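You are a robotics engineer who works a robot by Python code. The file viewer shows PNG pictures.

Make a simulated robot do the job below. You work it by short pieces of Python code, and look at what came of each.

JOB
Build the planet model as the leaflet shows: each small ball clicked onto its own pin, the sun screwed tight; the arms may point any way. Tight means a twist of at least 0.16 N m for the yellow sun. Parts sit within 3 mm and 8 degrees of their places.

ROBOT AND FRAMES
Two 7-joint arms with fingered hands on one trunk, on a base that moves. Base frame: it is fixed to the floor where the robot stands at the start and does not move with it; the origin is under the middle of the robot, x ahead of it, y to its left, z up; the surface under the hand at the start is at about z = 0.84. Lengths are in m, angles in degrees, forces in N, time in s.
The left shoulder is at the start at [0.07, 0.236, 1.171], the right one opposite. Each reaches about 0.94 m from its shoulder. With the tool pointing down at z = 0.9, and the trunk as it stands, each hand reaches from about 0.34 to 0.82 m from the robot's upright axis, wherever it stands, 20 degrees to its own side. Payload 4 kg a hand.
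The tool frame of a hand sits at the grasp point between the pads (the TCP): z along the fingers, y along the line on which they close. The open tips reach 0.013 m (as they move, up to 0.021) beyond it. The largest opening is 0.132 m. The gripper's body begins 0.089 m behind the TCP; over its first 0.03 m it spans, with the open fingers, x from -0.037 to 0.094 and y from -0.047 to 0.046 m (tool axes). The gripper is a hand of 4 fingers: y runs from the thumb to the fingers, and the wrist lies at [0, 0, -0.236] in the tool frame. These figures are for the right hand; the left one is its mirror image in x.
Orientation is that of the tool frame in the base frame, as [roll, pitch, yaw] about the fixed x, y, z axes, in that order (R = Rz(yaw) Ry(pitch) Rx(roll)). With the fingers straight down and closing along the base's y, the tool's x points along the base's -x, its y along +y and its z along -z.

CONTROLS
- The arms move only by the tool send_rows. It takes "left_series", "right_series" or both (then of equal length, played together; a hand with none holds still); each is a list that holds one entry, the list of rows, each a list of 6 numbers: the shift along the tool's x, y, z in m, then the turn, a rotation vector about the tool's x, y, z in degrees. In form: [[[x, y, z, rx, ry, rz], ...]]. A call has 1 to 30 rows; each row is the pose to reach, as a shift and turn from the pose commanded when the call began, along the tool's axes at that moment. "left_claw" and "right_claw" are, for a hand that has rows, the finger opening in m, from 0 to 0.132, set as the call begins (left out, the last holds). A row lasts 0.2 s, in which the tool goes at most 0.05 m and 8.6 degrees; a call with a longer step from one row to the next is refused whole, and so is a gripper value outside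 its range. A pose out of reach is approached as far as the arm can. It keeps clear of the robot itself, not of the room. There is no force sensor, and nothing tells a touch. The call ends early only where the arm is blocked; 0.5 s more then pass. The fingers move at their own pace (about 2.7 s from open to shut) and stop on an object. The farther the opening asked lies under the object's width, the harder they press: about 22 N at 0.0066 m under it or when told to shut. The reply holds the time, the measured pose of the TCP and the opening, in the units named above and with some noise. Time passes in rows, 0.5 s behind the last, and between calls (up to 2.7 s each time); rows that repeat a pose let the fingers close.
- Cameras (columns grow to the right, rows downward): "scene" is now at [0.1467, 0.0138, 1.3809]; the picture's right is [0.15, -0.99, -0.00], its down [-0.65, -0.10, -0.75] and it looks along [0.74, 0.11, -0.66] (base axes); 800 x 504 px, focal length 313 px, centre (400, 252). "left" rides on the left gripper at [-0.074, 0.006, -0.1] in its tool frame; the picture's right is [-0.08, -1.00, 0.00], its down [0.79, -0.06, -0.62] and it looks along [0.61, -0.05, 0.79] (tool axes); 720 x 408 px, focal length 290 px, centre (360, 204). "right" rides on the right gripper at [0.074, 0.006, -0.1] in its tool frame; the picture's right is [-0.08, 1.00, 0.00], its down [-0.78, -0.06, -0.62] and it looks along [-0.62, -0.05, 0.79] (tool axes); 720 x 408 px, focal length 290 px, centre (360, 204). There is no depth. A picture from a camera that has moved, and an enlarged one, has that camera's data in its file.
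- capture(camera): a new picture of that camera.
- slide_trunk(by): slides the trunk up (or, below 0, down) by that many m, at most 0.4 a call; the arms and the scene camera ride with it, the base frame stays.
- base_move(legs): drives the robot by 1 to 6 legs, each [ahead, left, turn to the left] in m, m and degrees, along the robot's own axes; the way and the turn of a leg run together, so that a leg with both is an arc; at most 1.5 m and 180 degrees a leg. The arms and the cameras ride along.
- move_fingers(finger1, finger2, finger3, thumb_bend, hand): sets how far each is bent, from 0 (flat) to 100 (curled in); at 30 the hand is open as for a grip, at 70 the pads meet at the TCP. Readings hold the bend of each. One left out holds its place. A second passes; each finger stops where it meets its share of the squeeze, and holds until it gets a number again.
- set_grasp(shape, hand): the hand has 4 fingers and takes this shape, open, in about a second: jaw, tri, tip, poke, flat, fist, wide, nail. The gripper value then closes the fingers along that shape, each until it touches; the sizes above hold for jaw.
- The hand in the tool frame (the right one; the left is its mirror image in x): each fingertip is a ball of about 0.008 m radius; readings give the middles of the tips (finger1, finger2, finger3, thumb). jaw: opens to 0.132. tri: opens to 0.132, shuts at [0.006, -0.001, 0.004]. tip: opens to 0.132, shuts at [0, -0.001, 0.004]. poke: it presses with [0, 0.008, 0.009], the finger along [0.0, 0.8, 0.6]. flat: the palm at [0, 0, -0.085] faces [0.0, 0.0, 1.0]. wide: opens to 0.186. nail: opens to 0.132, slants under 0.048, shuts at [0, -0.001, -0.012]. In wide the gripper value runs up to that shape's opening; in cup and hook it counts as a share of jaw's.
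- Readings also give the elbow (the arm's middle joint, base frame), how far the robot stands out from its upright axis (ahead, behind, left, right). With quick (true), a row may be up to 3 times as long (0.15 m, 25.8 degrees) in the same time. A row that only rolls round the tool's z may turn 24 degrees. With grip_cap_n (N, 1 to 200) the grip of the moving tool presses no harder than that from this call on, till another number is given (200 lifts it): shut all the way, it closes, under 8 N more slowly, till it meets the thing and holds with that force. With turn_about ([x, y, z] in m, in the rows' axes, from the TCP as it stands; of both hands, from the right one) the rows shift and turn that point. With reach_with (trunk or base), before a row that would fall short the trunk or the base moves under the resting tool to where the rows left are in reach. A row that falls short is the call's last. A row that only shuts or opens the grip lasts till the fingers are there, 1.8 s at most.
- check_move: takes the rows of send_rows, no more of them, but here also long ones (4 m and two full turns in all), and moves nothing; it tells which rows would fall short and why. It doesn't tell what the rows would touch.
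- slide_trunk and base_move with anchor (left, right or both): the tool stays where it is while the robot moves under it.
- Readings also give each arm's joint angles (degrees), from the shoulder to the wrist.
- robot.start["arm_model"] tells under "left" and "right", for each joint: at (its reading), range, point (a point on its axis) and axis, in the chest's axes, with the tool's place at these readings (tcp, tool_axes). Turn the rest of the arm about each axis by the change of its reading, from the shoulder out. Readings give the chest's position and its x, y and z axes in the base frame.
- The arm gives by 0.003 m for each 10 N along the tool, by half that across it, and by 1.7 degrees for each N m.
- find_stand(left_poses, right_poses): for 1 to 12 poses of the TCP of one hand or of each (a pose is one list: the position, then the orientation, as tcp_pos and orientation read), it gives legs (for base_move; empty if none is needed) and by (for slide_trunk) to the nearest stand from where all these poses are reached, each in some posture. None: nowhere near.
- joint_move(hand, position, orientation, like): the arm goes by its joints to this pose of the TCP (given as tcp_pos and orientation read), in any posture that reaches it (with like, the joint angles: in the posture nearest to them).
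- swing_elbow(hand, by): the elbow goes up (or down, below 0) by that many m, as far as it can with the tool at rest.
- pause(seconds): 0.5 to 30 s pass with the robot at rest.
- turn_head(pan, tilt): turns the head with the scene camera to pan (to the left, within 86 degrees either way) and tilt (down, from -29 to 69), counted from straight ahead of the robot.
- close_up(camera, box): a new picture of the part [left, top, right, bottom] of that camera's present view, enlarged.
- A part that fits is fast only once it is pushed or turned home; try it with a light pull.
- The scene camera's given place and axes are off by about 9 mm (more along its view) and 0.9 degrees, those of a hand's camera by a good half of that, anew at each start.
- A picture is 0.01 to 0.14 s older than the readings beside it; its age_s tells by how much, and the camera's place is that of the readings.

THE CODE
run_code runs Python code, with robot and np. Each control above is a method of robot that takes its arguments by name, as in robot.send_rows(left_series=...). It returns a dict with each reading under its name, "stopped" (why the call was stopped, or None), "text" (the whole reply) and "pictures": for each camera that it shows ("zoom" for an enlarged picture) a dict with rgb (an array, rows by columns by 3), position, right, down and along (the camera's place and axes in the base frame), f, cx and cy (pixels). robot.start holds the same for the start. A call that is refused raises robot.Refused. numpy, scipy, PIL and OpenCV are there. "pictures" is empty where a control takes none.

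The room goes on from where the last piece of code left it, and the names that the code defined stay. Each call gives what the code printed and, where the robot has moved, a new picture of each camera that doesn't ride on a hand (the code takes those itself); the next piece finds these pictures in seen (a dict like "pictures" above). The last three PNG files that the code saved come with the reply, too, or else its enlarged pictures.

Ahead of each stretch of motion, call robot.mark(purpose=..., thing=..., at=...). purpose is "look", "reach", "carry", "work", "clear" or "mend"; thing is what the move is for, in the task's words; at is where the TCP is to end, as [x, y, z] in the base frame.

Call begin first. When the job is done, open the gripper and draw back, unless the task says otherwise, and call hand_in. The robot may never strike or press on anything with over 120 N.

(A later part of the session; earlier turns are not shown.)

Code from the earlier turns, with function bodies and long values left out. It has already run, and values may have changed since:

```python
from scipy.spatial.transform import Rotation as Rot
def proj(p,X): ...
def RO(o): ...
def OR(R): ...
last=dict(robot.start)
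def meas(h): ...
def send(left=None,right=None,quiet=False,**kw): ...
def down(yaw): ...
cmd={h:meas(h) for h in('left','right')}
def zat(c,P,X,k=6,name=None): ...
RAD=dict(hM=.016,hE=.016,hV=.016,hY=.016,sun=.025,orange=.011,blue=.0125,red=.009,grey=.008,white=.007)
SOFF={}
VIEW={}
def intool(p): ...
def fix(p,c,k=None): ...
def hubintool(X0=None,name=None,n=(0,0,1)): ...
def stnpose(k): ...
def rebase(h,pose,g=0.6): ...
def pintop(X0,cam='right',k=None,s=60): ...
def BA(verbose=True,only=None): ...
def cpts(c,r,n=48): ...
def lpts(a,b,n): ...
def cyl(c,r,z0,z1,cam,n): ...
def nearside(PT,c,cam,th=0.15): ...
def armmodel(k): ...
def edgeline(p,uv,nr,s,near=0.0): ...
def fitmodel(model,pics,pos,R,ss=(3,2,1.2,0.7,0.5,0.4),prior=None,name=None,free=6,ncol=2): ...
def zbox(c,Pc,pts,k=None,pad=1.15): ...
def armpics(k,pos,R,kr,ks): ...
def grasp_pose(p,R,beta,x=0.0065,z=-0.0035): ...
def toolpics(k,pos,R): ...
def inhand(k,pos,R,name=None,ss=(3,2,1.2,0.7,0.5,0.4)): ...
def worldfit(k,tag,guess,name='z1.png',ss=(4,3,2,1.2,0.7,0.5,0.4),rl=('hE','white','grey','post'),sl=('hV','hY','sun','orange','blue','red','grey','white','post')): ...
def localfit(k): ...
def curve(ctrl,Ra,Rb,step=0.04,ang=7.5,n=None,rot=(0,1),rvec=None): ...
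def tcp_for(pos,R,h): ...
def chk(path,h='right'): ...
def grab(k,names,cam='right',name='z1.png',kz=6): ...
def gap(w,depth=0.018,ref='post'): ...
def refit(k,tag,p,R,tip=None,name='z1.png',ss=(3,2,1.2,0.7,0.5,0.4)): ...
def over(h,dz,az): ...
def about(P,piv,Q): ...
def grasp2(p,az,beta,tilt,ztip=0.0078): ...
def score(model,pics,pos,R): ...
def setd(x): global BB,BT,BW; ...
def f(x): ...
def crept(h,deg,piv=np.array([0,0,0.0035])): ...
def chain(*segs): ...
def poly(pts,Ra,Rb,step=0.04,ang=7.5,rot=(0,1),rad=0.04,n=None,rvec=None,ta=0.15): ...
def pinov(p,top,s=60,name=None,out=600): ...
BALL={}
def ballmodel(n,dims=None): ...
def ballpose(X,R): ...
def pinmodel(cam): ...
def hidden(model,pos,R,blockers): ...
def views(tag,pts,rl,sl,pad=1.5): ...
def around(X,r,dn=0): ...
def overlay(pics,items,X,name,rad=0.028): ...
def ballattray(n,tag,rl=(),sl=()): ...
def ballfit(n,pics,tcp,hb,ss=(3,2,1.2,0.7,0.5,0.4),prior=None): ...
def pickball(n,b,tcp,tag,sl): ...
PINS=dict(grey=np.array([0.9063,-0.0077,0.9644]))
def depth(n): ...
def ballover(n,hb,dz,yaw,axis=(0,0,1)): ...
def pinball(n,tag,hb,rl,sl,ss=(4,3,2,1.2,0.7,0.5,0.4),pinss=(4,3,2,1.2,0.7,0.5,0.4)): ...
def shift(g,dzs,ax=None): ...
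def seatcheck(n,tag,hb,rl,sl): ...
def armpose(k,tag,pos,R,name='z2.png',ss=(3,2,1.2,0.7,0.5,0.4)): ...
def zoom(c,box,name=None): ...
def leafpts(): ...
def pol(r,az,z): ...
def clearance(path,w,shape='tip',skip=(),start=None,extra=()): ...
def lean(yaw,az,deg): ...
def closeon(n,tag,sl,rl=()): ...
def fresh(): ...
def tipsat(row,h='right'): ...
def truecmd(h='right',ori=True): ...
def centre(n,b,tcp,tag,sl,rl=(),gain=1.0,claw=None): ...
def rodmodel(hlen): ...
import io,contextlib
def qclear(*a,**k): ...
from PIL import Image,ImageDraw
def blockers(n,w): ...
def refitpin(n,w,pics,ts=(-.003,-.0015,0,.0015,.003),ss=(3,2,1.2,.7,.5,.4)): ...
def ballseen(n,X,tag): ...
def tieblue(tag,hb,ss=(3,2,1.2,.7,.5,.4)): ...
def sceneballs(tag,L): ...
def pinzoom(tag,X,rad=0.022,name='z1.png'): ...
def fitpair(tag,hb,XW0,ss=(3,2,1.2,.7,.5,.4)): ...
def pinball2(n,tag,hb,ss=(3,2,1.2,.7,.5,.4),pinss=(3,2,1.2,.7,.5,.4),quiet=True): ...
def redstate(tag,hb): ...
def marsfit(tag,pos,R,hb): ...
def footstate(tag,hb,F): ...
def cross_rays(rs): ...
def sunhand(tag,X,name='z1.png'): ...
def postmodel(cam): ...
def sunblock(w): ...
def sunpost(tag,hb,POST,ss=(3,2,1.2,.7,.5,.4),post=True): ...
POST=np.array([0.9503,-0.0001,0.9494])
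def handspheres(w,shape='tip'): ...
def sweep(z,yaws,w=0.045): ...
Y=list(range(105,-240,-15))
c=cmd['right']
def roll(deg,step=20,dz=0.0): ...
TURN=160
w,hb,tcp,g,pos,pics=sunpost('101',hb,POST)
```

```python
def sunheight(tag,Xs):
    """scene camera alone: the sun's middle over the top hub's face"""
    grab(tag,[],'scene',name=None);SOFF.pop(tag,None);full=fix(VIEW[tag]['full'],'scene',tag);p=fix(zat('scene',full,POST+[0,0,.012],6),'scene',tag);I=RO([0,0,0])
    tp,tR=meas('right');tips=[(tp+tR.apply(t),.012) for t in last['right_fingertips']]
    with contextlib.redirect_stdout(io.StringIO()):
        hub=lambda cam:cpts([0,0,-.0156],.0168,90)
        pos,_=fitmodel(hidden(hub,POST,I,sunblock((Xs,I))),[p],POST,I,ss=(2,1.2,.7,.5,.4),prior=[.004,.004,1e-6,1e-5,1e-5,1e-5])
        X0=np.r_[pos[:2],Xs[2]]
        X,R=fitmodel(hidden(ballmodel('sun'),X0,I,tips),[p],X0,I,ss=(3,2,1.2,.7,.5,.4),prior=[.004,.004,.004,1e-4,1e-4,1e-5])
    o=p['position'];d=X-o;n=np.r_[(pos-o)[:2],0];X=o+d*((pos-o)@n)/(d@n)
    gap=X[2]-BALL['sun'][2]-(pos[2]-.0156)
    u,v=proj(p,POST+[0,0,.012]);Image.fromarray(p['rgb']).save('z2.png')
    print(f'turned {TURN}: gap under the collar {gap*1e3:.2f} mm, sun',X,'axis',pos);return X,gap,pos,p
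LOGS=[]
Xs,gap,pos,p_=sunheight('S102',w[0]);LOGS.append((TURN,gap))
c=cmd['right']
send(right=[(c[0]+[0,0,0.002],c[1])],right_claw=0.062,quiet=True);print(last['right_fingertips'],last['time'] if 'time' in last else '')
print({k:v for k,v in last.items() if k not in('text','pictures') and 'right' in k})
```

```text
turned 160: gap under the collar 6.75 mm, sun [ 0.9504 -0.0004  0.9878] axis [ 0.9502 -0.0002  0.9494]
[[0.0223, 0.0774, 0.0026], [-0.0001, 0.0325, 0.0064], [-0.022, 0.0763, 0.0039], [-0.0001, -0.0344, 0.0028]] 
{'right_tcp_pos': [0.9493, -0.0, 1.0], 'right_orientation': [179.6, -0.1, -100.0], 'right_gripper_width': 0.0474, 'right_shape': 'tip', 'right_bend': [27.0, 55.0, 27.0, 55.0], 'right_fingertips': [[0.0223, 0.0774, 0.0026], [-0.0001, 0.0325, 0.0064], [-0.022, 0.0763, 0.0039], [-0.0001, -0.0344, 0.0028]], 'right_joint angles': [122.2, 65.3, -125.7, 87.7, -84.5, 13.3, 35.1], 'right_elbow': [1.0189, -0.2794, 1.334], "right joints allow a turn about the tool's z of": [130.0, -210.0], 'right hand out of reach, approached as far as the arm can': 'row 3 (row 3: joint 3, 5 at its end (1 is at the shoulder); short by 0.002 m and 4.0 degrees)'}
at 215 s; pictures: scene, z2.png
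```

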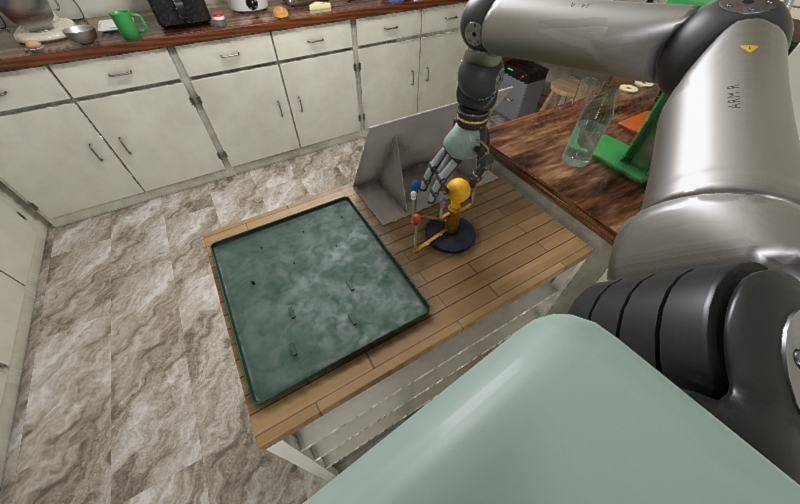

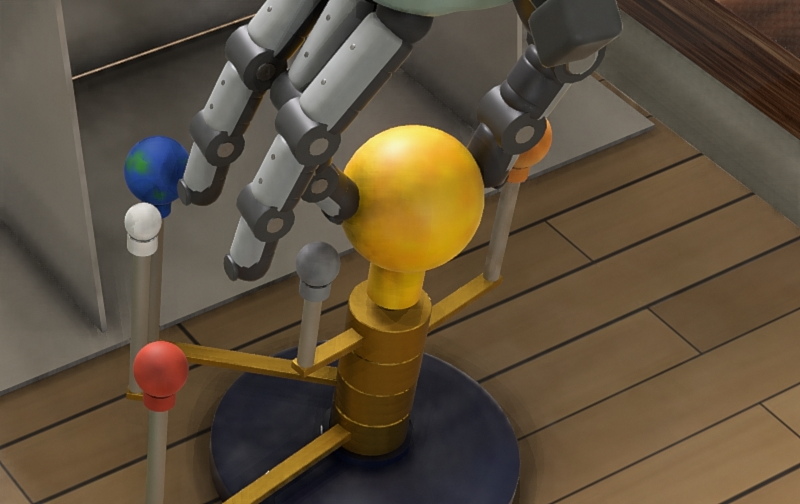

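```python
last.pop([k for k in last if 'out of reach' in k][0])
def back(yaw_now,yaw_to,z,xy=None,claw=None):
    c=cmd['right'];p=np.r_[c[0][:2] if xy is None else xy,z];tot=yaw_to-yaw_now
    first=(p,c[1]*Rot.from_euler('z',-np.sign(tot)*6,degrees=True));keep=cmd['right'];cmd['right']=first
    path=[first]+roll(-(tot-np.sign(tot)*6),step=22);cmd['right']=keep
    return send(right=path,**({} if claw is None else dict(right_claw=claw)))
YAW=-100
robot.mark(purpose='reach',thing='yellow sun',at=[0.950,0.0,1.008])
back(YAW,75,1.0085,claw=0.058);YAW=75
b1,_,tcp=sunhand('103',Xs);print(last['right_fingertips'])
```

```text
t 217.8 stopped None
right [ 0.9495 -0.002   1.0095] [-179.8, 0.1, 75.1] w 0.0574 q [133.0, 61.3, -141.9, 89.7, -77.4, 19.1, -137.4] err mm [ 0.4 -1.3  1. ] deg [-0.   0.2  0.1]
sun in tool mm [ 0.53  0.13 21.13] world [ 0.9493 -0.0001  0.9876]
[[0.0236, 0.1032, -0.0117], [-0.0008, 0.0366, 0.0052], [-0.0226, 0.103, -0.0122], [-0.0004, -0.0384, 0.0027]]
at 218 s; pictures: scene, z1.png
```

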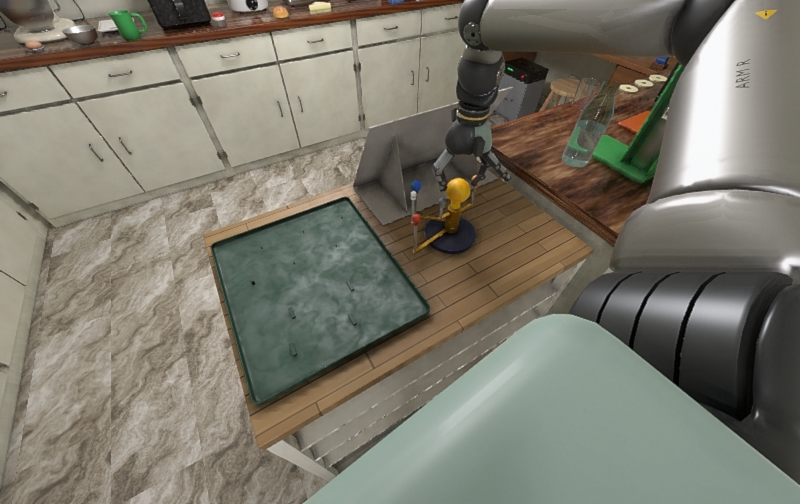

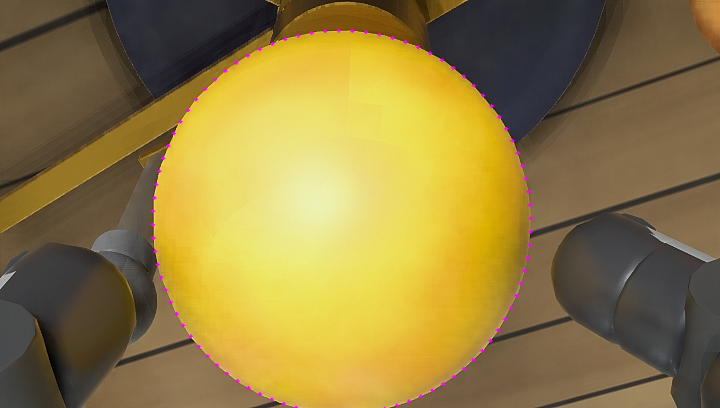

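```python
def stroke(deg,dz=-0.0014,step=20,dxy=(0,0)):
    global YAW,TURN
    c=cmd['right'];first=(c[0]+[*dxy,dz],c[1]*Rot.from_euler('z',5,degrees=True));cmd['right']=first
    path=[first]+roll(deg-5,step=step);cmd['right']=c
    r=send(right=path);YAW-=deg;TURN+=deg;return r
robot.mark(purpose='work',thing='yellow sun',at=[0.950,0.0,1.007])
r=send(right=[cmd['right']],right_claw=0.040,grip_cap_n=12);print(r['right_fingertips'])
b1,_,tcp=sunhand('104',Xs,'z1.png')
if r['right_gripper_width']<0.047 and np.linalg.norm(b1[:2])<0.0015:
    stroke(300)
    Xs,gap,pos,p_=sunheight('S105',Xs-[0,0,.0012]);LOGS.append((TURN,gap));b2,_,tcp=sunhand('105',Xs,'z3.png')
```

```text
t 219.1 stopped None
right [ 0.95   -0.0012  1.0104] [179.9, 0.0, 74.8] w 0.0426 q [133.1, 61.3, -141.9, 89.7, -77.5, 19.1, -137.2] err mm [ 0.9 -0.5  1.9] deg [-0.  -0.1 -0.2]
[[0.0227, 0.0954, -0.0066], [-0.0004, 0.0278, 0.0047], [-0.0225, 0.0958, -0.0067], [-0.0008, -0.0304, 0.0032]]
sun in tool mm [ 0.7  -0.36 22.02] world [0.9499 0.     0.9881]
t 223.4 stopped None
right [ 0.9499 -0.0001  1.0102] [-179.9, -0.1, 134.7] w 0.0416 q [123.7, 65.0, -126.9, 87.8, -84.5, 13.7, 160.5] err mm [0.8 0.6 3.1] deg [ 0.   0.1 -0.3]
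turned 460: gap under the collar 5.74 mm, sun [ 0.9504 -0.0004  0.9867] axis [ 0.9502 -0.0003  0.9494]
sun in tool mm [ 0.11  0.69 22.76] world [0.9495 0.001  0.9865]
at 223 s; pictures: scene, z1.png, z2.png, z3.png
```

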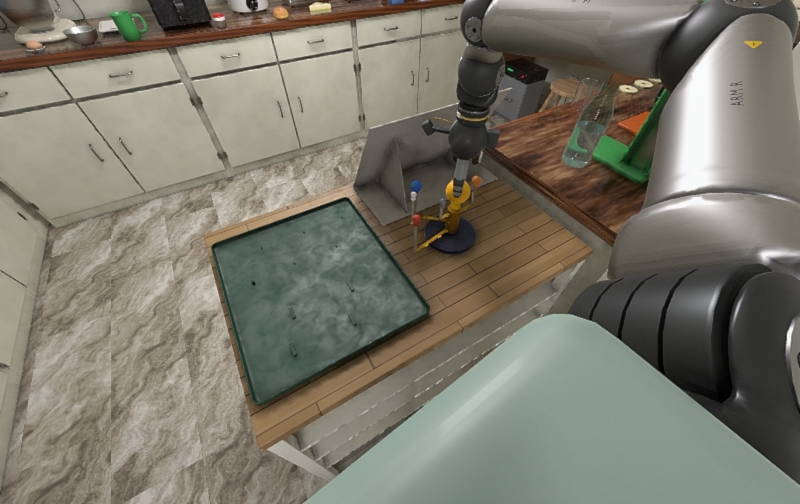

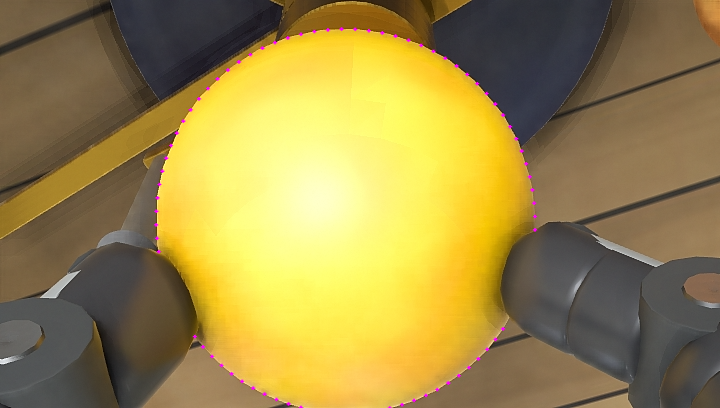

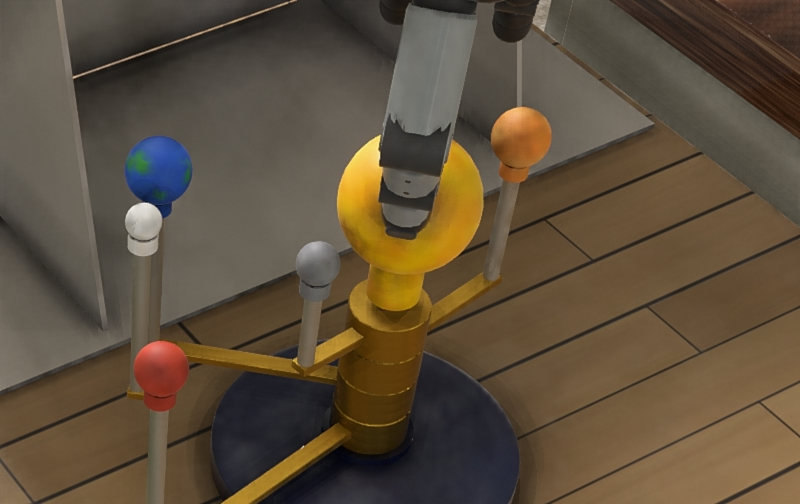

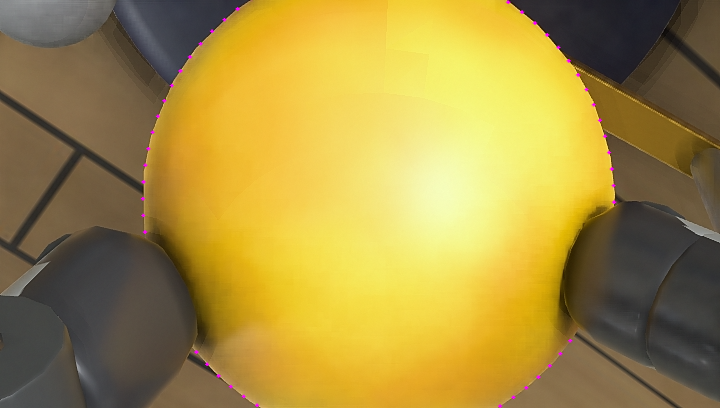

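```python
def wcontact(ztcp,zs): return 2*np.sqrt(.036**2-(ztcp-.0045-zs)**2)-.016
def cycle(deg,z,tag,y0=75,capn=6,dz=-0.0015,xy=None):
    global YAW,Xs,gap
    wc=wcontact(z+.0005,Xs[2])
    robot.mark(purpose='reach',thing='yellow sun',at=[0.950,0.0,round(z,3)])
    r=send(right=[cmd['right']],right_claw=round(wc+.009,4),quiet=True);print('open',r['right_gripper_width'],round(wc,4))
    if r['right_gripper_width']<wc+.003: print('not open');return
    back(YAW,y0,z,xy);YAW=y0
    b1,_,tcp=sunhand(tag+'a',Xs,None)
    if np.linalg.norm(b1[:2]-[0.0003,-0.0003])>0.002: print('off centre');return
    robot.mark(purpose='work',thing='yellow sun',at=[0.950,0.0,round(z+dz,3)])
    r=send(right=[cmd['right']],right_claw=round(wc-.008,4),grip_cap_n=capn)
    b1,_,tcp=sunhand(tag+'b',Xs,'z1.png')
    stroke(deg,dz)
    Xs,gap,pos,p_=sunheight('S'+tag,Xs-[0,0,deg/360*.00125]);LOGS.append((TURN,gap));b2,_,tcp=sunhand(tag+'c',Xs,'z3.png');print(last['right_fingertips'])
cycle(300,1.0068,'106')
```

```text
open 0.0586 0.0484
t 228.8 stopped None
right [ 0.9482 -0.0018  1.0065] [-180.0, 0.1, 74.9] w 0.0578 q [133.0, 61.1, -142.4, 89.8, -76.9, 19.3, -137.1] err mm [-0.9 -1.1 -0.3] deg [-0.1  0.  -0.1]
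sun in tool mm [ 0.95  0.88 21.01] world [0.9498 0.0001 0.9852]
t 230.3 stopped None
right [ 0.9512 -0.0005  1.0066] [179.9, 0.2, 74.8] w 0.0428 q [133.0, 61.0, -142.4, 89.6, -76.9, 19.4, -136.9] err mm [ 2.1  0.2 -0.2] deg [-0.2 -0.  -0.2]
sun in tool mm [ 0.63  0.1  20.93] world [0.9515 0.0016 0.9856]
t 234.7 stopped None
right [ 0.9509 -0.      1.0063] [-179.9, 0.2, 134.8] w 0.0408 q [123.5, 64.6, -127.1, 87.5, -84.5, 13.9, 160.4] err mm [1.8 0.7 1. ] deg [-0.2 -0.1 -0.2]
turned 760: gap under the collar 4.82 mm, sun [ 0.9502 -0.0005  0.9858] axis [ 0.9501 -0.0004  0.9494]
sun in tool mm [-0.13  0.73 21.66] world [ 0.9504 -0.0001  0.9851]
[[0.0226, 0.0939, -0.0056], [0.0003, 0.0291, 0.0055], [-0.0232, 0.0937, -0.0052], [-0.0003, -0.0287, 0.0043]]
at 235 s; pictures: scene, z1.png, z2.png, z3.png
```

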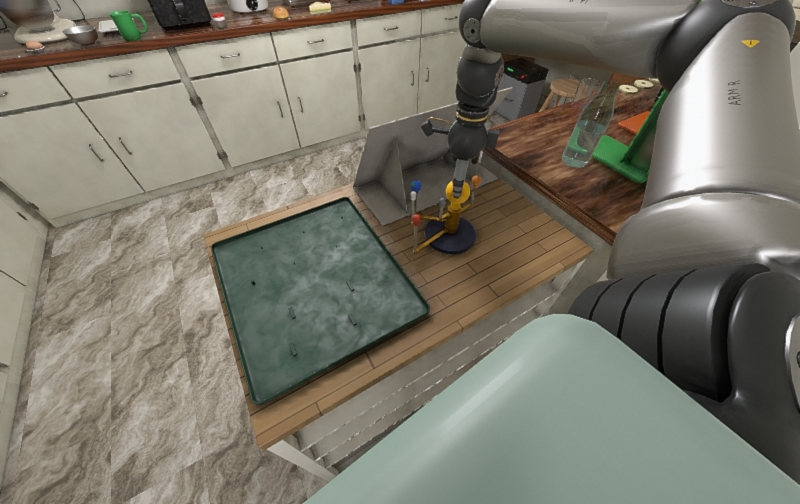

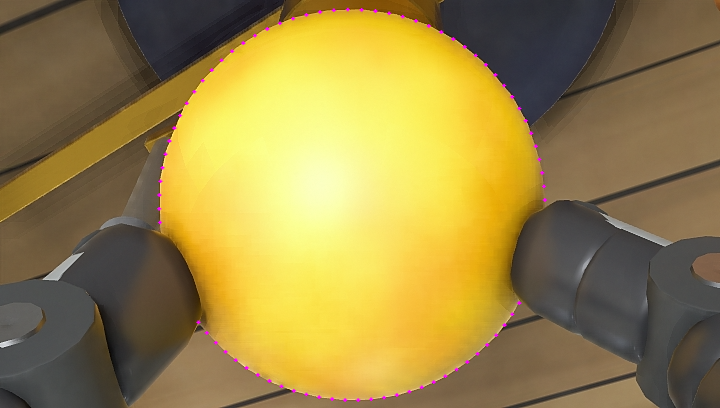

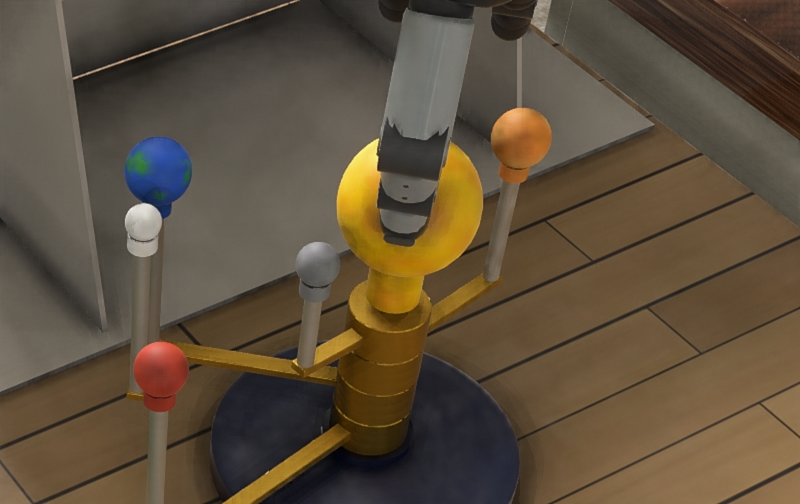

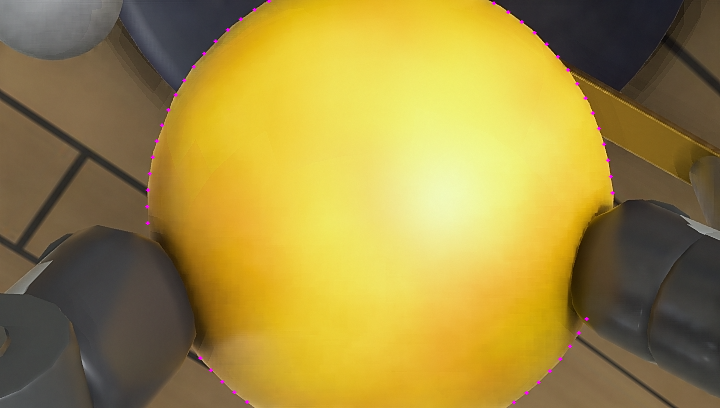

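```python
cycle(300,1.0064,'107',xy=[0.9497,-0.0004],dz=-0.0018)
```

```text
open 0.0579 0.0479
t 240.0 stopped None
right [ 0.9503 -0.0003  1.0061] [180.0, 0.2, 75.0] w 0.0579 q [132.3, 61.2, -141.8, 89.4, -76.9, 19.1, -137.3] err mm [ 0.6  0.1 -0.3] deg [-0.2  0.1  0. ]
sun in tool mm [ 0.1   0.21 20.95] world [0.9503 0.0004 0.9851]
t 241.3 stopped None
right [ 0.9505 -0.0003  1.0064] [-180.0, 0.2, 74.6] w 0.042 q [132.3, 61.2, -141.8, 89.4, -77.0, 19.1, -137.0] err mm [0.8 0.1 0. ] deg [-0.2  0.1 -0.4]
sun in tool mm [ 0.08  0.02 21.29] world [0.9506 0.0014 0.9844]
t 245.4 stopped None
right [ 0.95   -0.0004  1.0056] [179.8, -0.3, 135.0] w 0.0406 q [123.5, 65.3, -126.8, 88.1, -84.2, 13.5, 160.3] err mm [0.3 0.  1. ] deg [ 0.4  0.1 -0. ]
turned 1060: gap under the collar 3.74 mm, sun [ 0.9504 -0.0006  0.9847] axis [ 0.9502 -0.0004  0.9494]
sun in tool mm [-0.35  0.72 21.53] world [0.9499 0.0006 0.9843]
[[0.0227, 0.0889, -0.0022], [0.0005, 0.0279, 0.0044], [-0.0236, 0.09, -0.002], [0.0005, -0.0292, 0.0031]]
at 245 s; pictures: scene, z1.png, z2.png, z3.png
```

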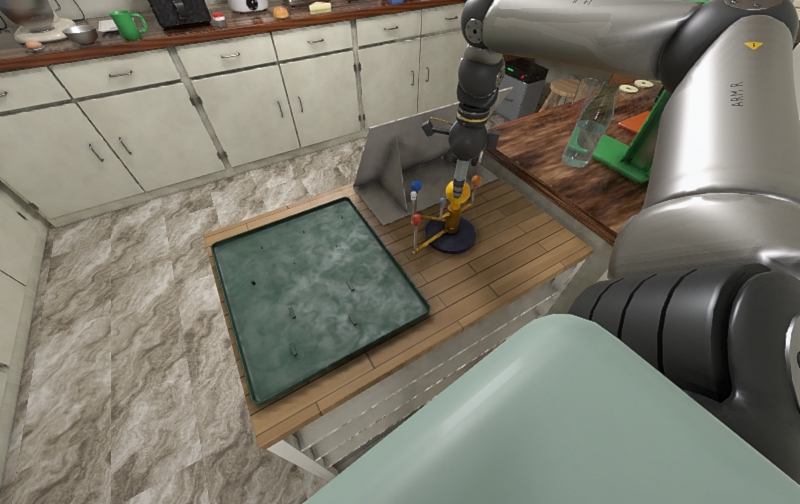

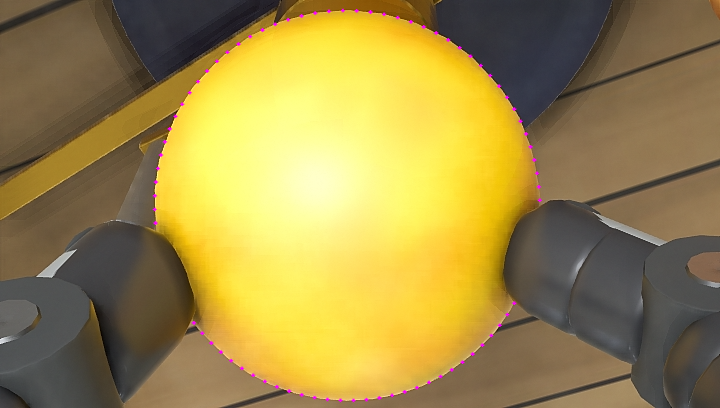

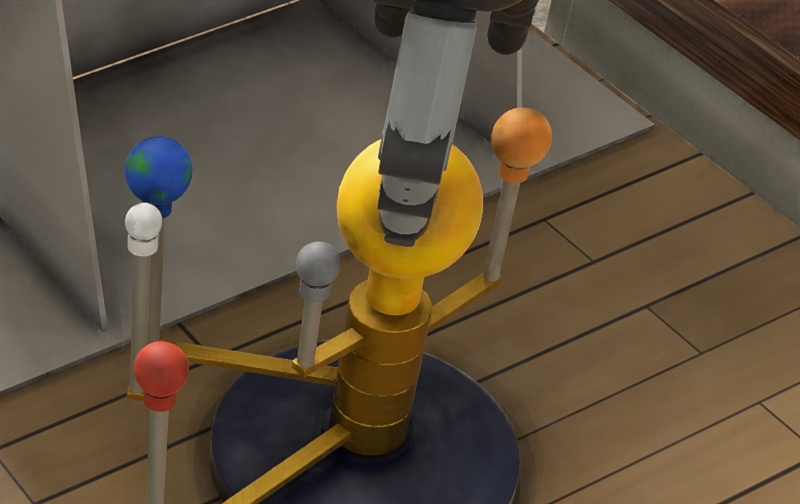

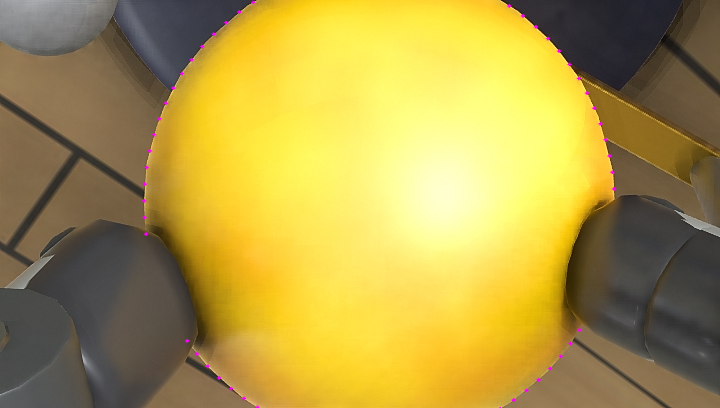

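```python
cycle(300,1.0075,'108',dz=-0.0027)
```

```text
open 0.0552 0.0455
t 251.1 stopped None
right [0.949  0.0004 1.0083] [-179.8, 0.3, 74.9] w 0.055 q [132.9, 60.9, -142.3, 89.2, -77.1, 19.7, -137.5] err mm [-0.7  0.8  0.8] deg [-0.2  0.3 -0.1]
sun in tool mm [ 0.04  0.04 23.67] world [0.9498 0.0016 0.984 ]
t 252.4 stopped None
right [0.9489 0.0003 1.0085] [-179.8, 0.3, 74.8] w 0.0391 q [132.9, 60.9, -142.3, 89.2, -77.1, 19.7, -137.4] err mm [-0.8  0.7  1. ] deg [-0.2  0.3 -0.2]
sun in tool mm [ 0.11  0.03 23.77] world [0.9498 0.0015 0.9841]
t 256.7 stopped None
right [0.9499 0.0002 1.007 ] [-180.0, -0.2, 134.9] w 0.0384 q [123.4, 65.0, -126.5, 87.8, -84.6, 13.6, 160.3] err mm [0.2 0.6 2.2] deg [ 0.1  0.1 -0.1]
turned 1360: gap under the collar 2.73 mm, sun [ 0.9503 -0.0004  0.9837] axis [ 0.9501 -0.0003  0.9494]
sun in tool mm [-0.54  0.47 24.01] world [0.95   0.0006 0.983 ]
[[0.0228, 0.0844, -0.0003], [0.0001, 0.0261, 0.005], [-0.0223, 0.0887, -0.0023], [0.0, -0.0271, 0.0027]]
at 257 s; pictures: scene, z1.png, z2.png, z3.png
```

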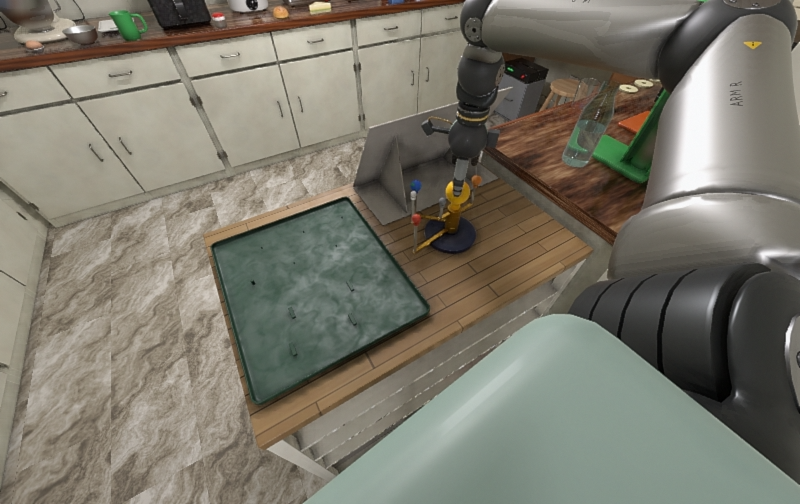

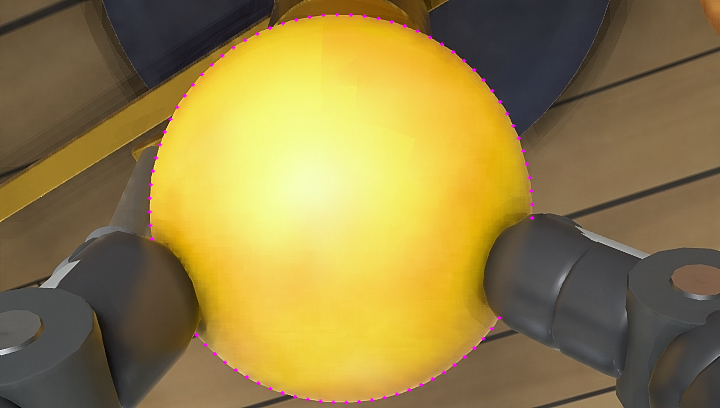

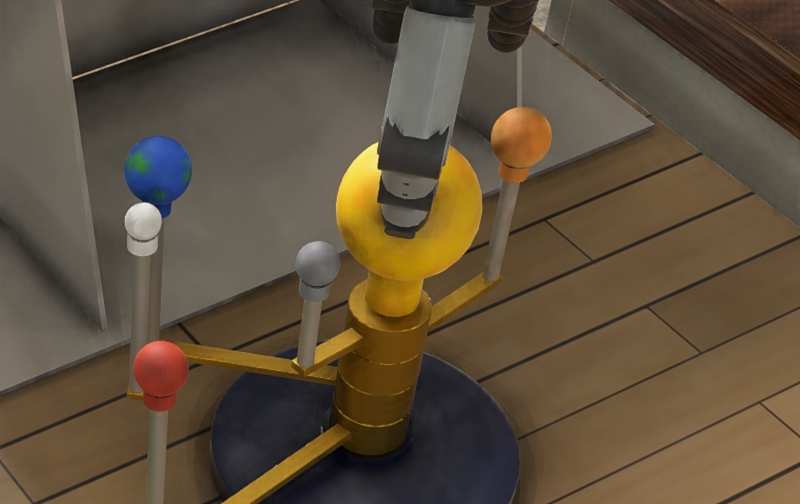

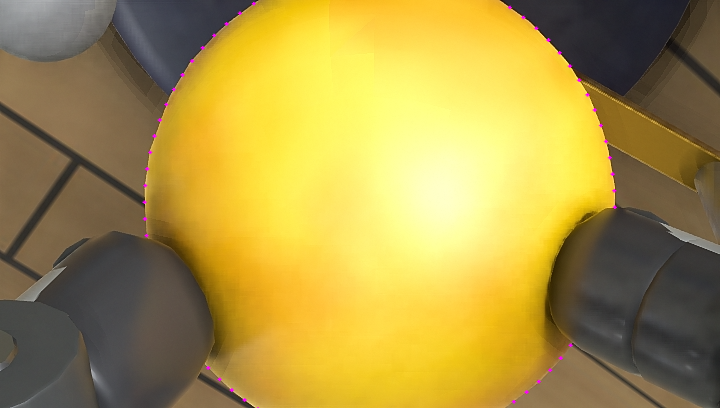

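```python
cycle(300,1.0072,'109',dz=-0.0033)
```

```text
open 0.0547 0.0446
t 262.5 stopped None
right [ 0.9492 -0.0019  1.0075] [179.9, 0.2, 75.2] w 0.0547 q [133.3, 60.9, -142.8, 89.8, -76.7, 19.4, -137.3] err mm [-0.5 -1.5  0.3] deg [-0.2 -0.   0.2]
sun in tool mm [ 0.79  0.7  24.1 ] world [ 0.9504 -0.0003  0.9832]
t 264.0 stopped None
right [ 0.9505 -0.0007  1.0083] [179.9, 0.1, 75.1] w 0.0398 q [133.3, 60.8, -142.8, 89.7, -76.8, 19.5, -137.3] err mm [ 0.8 -0.3  1.1] deg [-0.1 -0.1  0.1]
sun in tool mm [ 0.39 -0.44 24.43] world [0.9497 0.0009 0.9835]
t 268.3 stopped None
right [0.9484 0.0015 1.0074] [179.8, -0.3, 135.6] w 0.0374 q [123.2, 64.9, -126.4, 87.7, -84.4, 13.5, 159.8] err mm [-1.3  1.9  3.5] deg [0.4 0.1 0.6]
turned 1660: gap under the collar 2.49 mm, sun [ 0.9503 -0.0005  0.9835] axis [ 0.9502 -0.0004  0.9494]
sun in tool mm [-3.35 -0.3  24.29] world [ 0.9499 -0.0005  0.9827]
[[0.0233, 0.0882, -0.0004], [-0.0011, 0.0258, 0.005], [-0.0237, 0.0901, -0.0021], [0.0003, -0.0279, 0.0028]]
at 268 s; pictures: scene, z1.png, z2.png, z3.png
```

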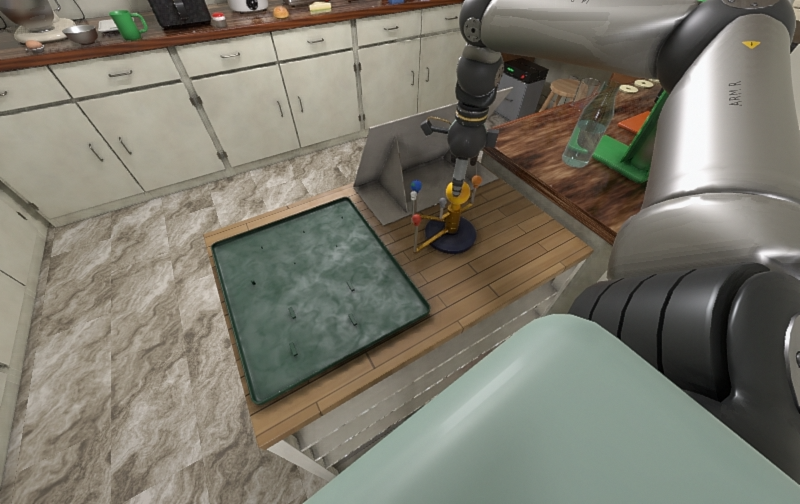

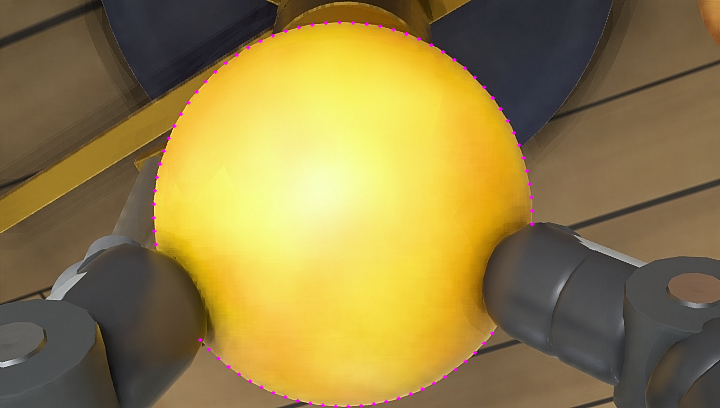

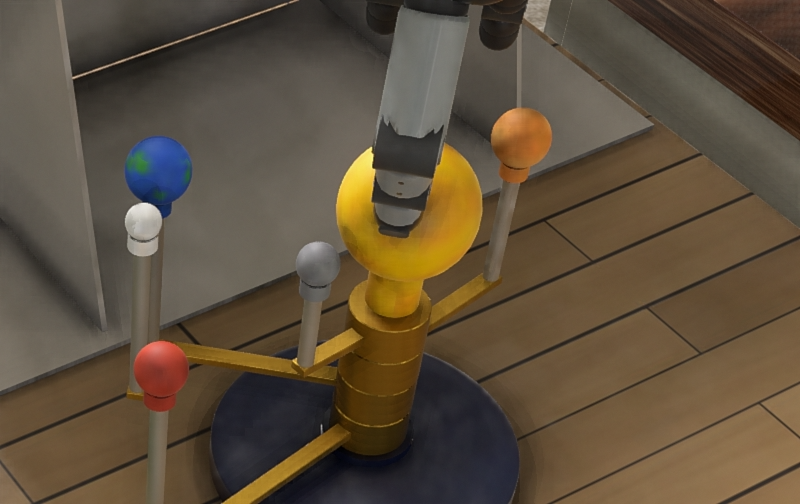

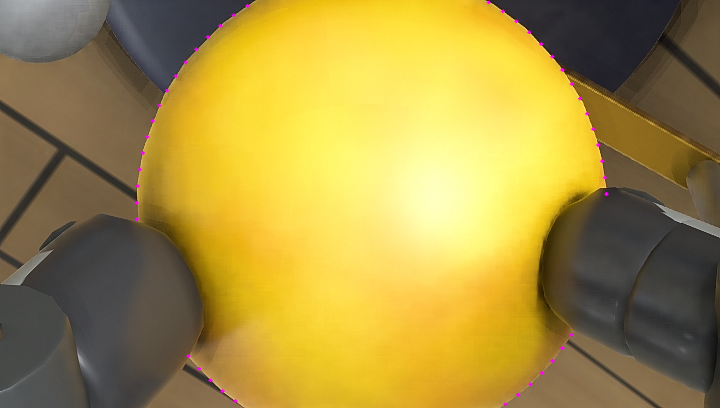

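```python
def readyaw(n=6):
    Y_=[];Q_=[]
    for i in range(n):
        r=robot.capture(camera='right')
        if 'right_orientation' in r:Y_.append(r['right_orientation'][2]);Q_.append(r['right_joint angles'][6])
    return Y_,Q_
print('loaded',readyaw(),last['right_orientation'],last['right_joint angles'])
def basepic(tag):
    grab(tag,[],name=None);return VIEW[tag]['full']['rgb'].copy()
A_=basepic('R110')
robot.mark(purpose='clear',thing='yellow sun',at=[0.90,-0.08,1.13])
r=send(right=[cmd['right']],right_claw=0.060)
print('free',readyaw(),r['right_orientation'],r['right_joint angles'])
B_=basepic('R111')
Xs,gap,pos,p_=sunheight('S111',Xs)
Image.fromarray(np.vstack([A_,B_])).save('z1.png')
```

```text
loaded ([], []) [179.8, -0.3, 135.6] [123.2, 64.9, -126.4, 87.7, -84.4, 13.5, 159.8]
t 269.9 stopped None
right [ 0.9491 -0.0001  1.0041] [180.0, 0.1, 135.2] w 0.0609 q [123.0, 64.9, -126.5, 87.8, -84.3, 13.4, 160.1] err mm [-0.6  0.3  0.2] deg [-0.1 -0.1  0.2]
free ([], []) [180.0, 0.1, 135.2] [123.0, 64.9, -126.5, 87.8, -84.3, 13.4, 160.1]
turned 1660: gap under the collar 2.49 mm, sun [ 0.9503 -0.0005  0.9835] axis [ 0.9502 -0.0004  0.9494]
at 270 s; pictures: scene, z2.png, z1.png
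```

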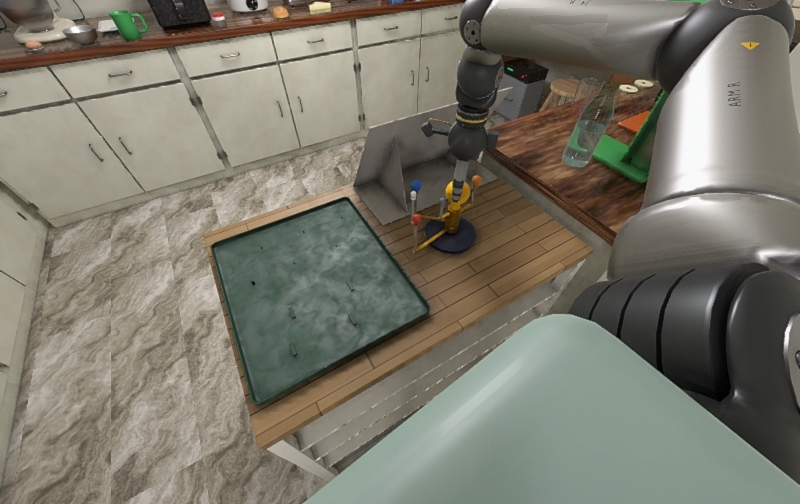

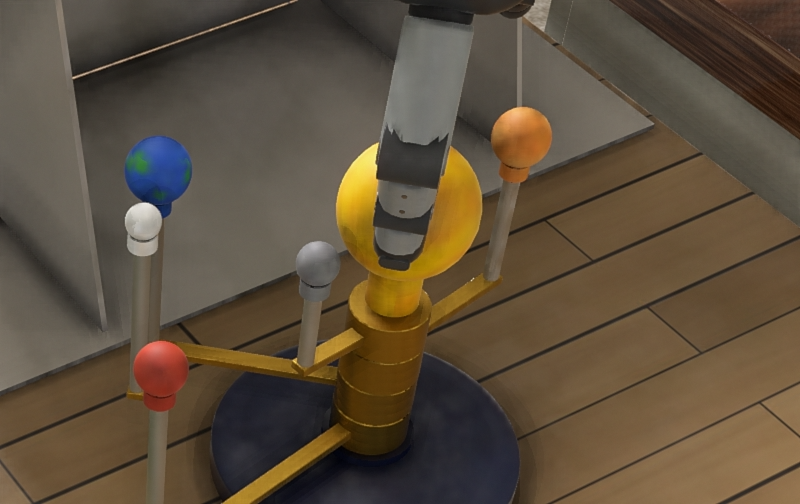

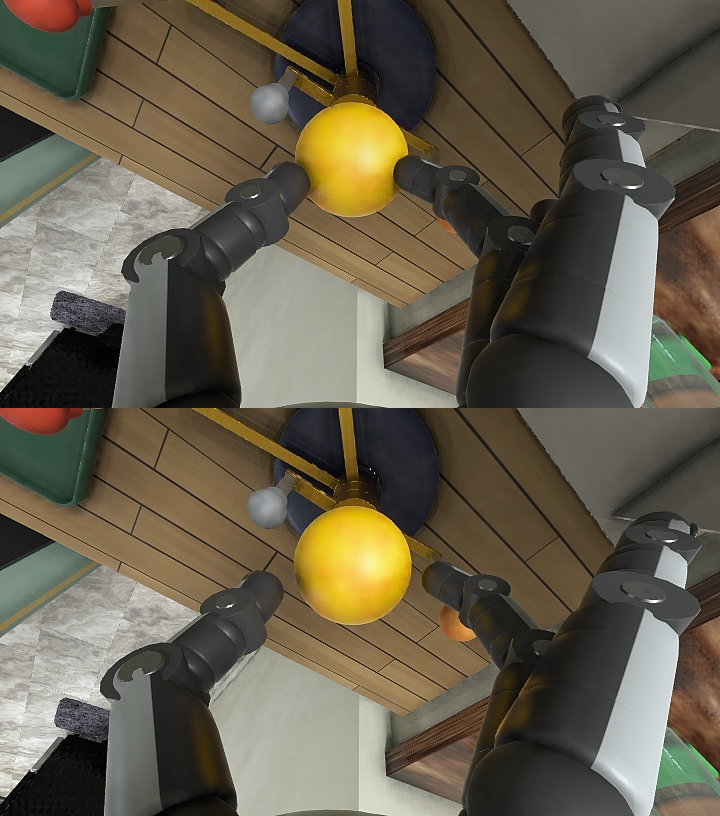

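```python
robot.mark(purpose='reach',thing='yellow sun',at=[0.950,0.0,0.996])
c=cmd['right'];T=(np.array([0.9499,-0.0003,0.9965]),down(-183))
path=poly([c[0],(c[0]+T[0])/2+[0,0,0.003],T[0]],c[1],T[1],n=7,rot=(0,0.95))
print(max(np.degrees((a[1].inv()*b[1]).magnitude()) for a,b in zip([c]+path,path)))
cl=clearance(path,0.064,skip=('post',))
if cl>0.005 and chk(path):
    send(right=path,right_claw=0.066);YAW=-183
    b1,_,tcp=sunhand('112',Xs)
```

```text
7.430340557275581
clear mm (row, sphere): {'orange': (8, 0, 14), 'grey': (17, 0, 6), 'pin orange': (30, 0, 14), 'blue': (31, 6, 20), 'pin grey': (33, 0, 6)}
7 rows: every row is in reach
t 271.6 stopped None
right [ 0.9505 -0.001   0.9969] [179.9, 0.2, 177.1] w 0.0659 q [124.1, 64.8, -129.6, 88.6, -82.1, 13.7, 118.9] err mm [ 0.6 -0.7  0.4] deg [ 0.1 -0.2  0.1]
sun in tool mm [ 0.43  1.19 13.36] world [0.9501 0.0007 0.9833]
at 272 s; pictures: scene, z1.png
```

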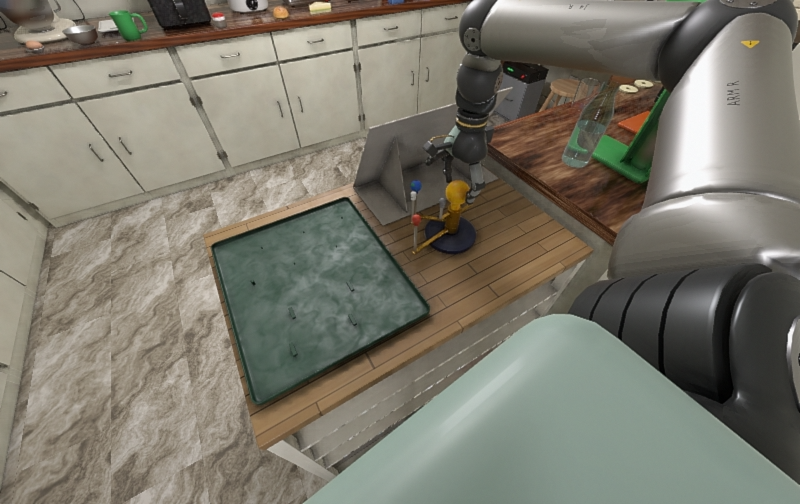

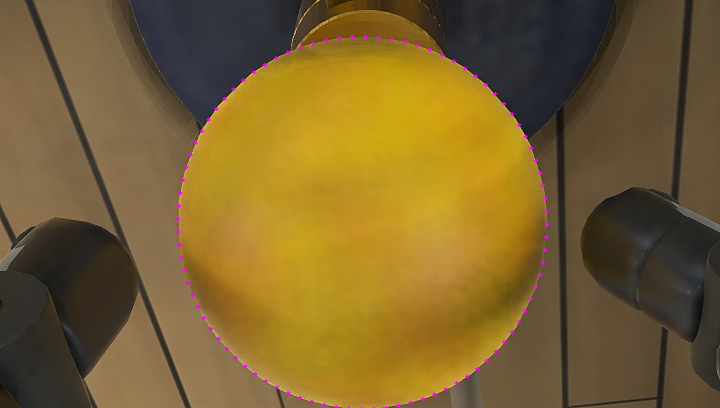

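```python
robot.mark(purpose='work',thing='yellow sun',at=[0.950,0.0,0.995])
c=cmd['right'];c=(c[0]+c[1].apply([0,0.0006,0]),c[1])
r=send(right=[c],right_claw=0.040,grip_cap_n=200);print(r['right_fingertips'])
def scenezoom(tag):
    grab(tag,[],'scene',name=None);SOFF.pop(tag,None);full=fix(VIEW[tag]['full'],'scene',tag);return fix(zat('scene',full,POST+[-.02,0,-.01],5),'scene',tag)
def status(tag):
    p=scenezoom(tag);d=ballseen('red',PINS['red']+[0,0,depth('red')],tag);d=ballseen('blue',PINS['blue']+[0,0,depth('blue')],tag)
    print('   lag deg',round(((last['right_orientation'][2]-OR(cmd['right'][1])[2]+180)%360)-180,2),'q7',last['right_joint angles'][6],'tips x mm',last['right_fingertips'][1][0]*1e3,last['right_fingertips'][3][0]*1e3);return p
pA=status('S113');hA=sunhand('113',Xs,None)
c=cmd['right']
send(right=[(c[0]+[0,0,-0.002],c[1]),(c[0]+[0,0,-0.004],c[1]*Rot.from_euler('z',1,degrees=True))]+[(c[0]+[0,0,-0.004],c[1]*Rot.from_euler('z',a,degrees=True)) for a in(4,7,10)]);YAW-=10
pB=status('S114');hB=sunhand('114',Xs,'z1.png')
Image.fromarray(np.vstack([pA['rgb'],pB['rgb']])).save('z2.png')
```

```text
t 272.9 stopped None
right [ 0.9512 -0.0005  0.9958] [179.8, 0.2, 177.2] w 0.0461 q [124.1, 64.8, -129.6, 88.6, -82.0, 13.6, 118.8] err mm [ 1.3 -0.8 -0.7] deg [ 0.2 -0.2  0.2]
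[[0.0229, 0.091, -0.0027], [-0.0006, 0.0304, 0.0037], [-0.0229, 0.0931, -0.0027], [0.0, -0.0309, 0.0026]]
red off the expected place, mm right/down [0.57 0.69] 118
blue off the expected place, mm right/down [0.21 1.35] 112
   lag deg 0.2 q7 118.8 tips x mm -0.6 0.0
sun in tool mm [ 0.57  0.33 13.09] world [ 0.95   -0.0003  0.9828]
t 274.3 stopped None
right [ 0.9511 -0.0003  0.9953] [180.0, 0.1, 167.8] w 0.0461 q [123.3, 64.5, -129.4, 87.9, -81.6, 13.8, 128.1] err mm [ 1.2 -0.6  2.8] deg [-0.  -0.1  0.8]
red off the expected place, mm right/down [0.53 0.77] 118
blue off the expected place, mm right/down [0.18 1.42] 112
   lag deg 0.8 q7 128.1 tips x mm -0.6 0.2
sun in tool mm [ 0.5   0.11 12.54] world [0.9504 0.0001 0.9835]
at 274 s; pictures: scene, z1.png, z2.png
```

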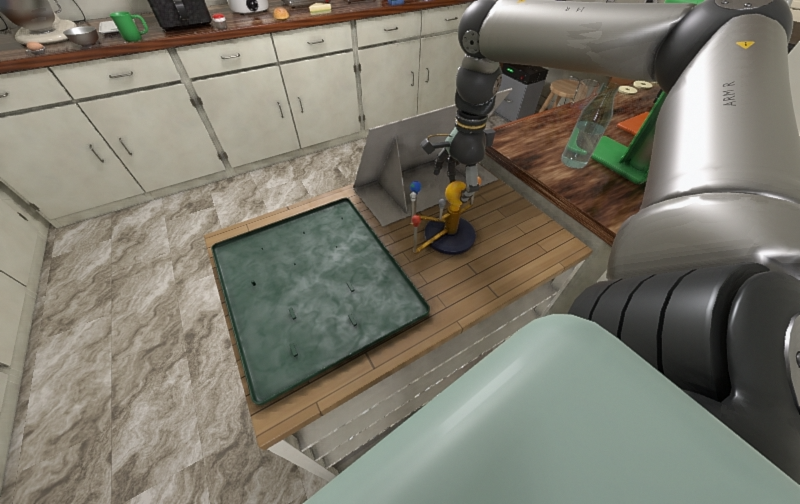

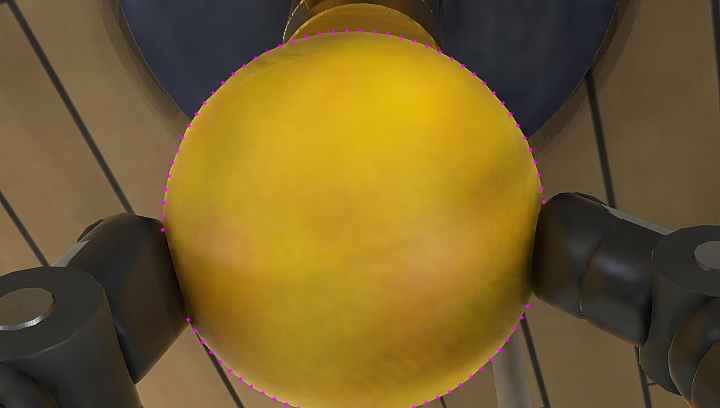

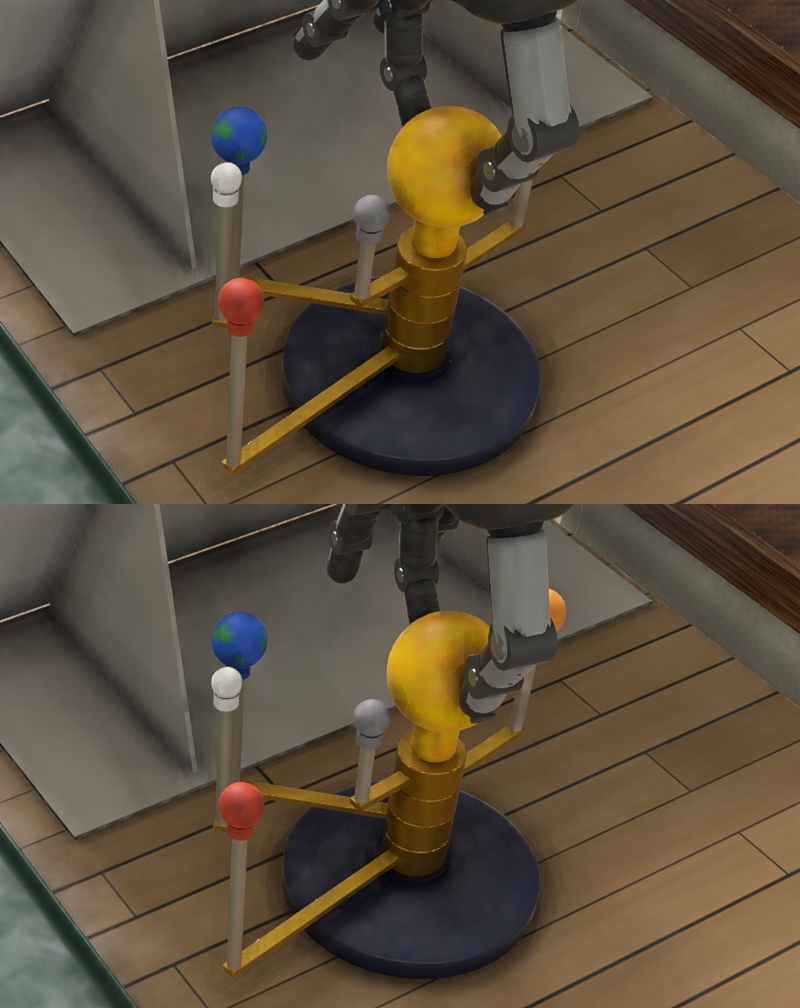

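```python
c=cmd['right']
send(right=[(c[0],c[1]*Rot.from_euler('z',a,degrees=True)) for a in(3,6)]);YAW-=6
pC=status('S115');hC=sunhand('115',Xs,'z1.png')
Image.fromarray(np.vstack([pB['rgb'],pC['rgb']])).save('z2.png')
```

```text
t 275.0 stopped None
right [ 0.9515 -0.0004  0.9954] [-180.0, 0.2, 162.1] w 0.0464 q [122.7, 64.5, -128.6, 87.7, -82.1, 13.5, 133.5] err mm [ 1.6 -0.7  2.9] deg [-0.1 -0.2  1.1]
red off the expected place, mm right/down [0.62 0.64] 118
blue off the expected place, mm right/down [0.26 1.3 ] 112
   lag deg 1.1 q7 133.5 tips x mm -0.6 0.2
sun in tool mm [ 0.75  0.08 12.64] world [ 0.9507 -0.0001  0.9824]
at 275 s; pictures: scene, z1.png, z2.png
```

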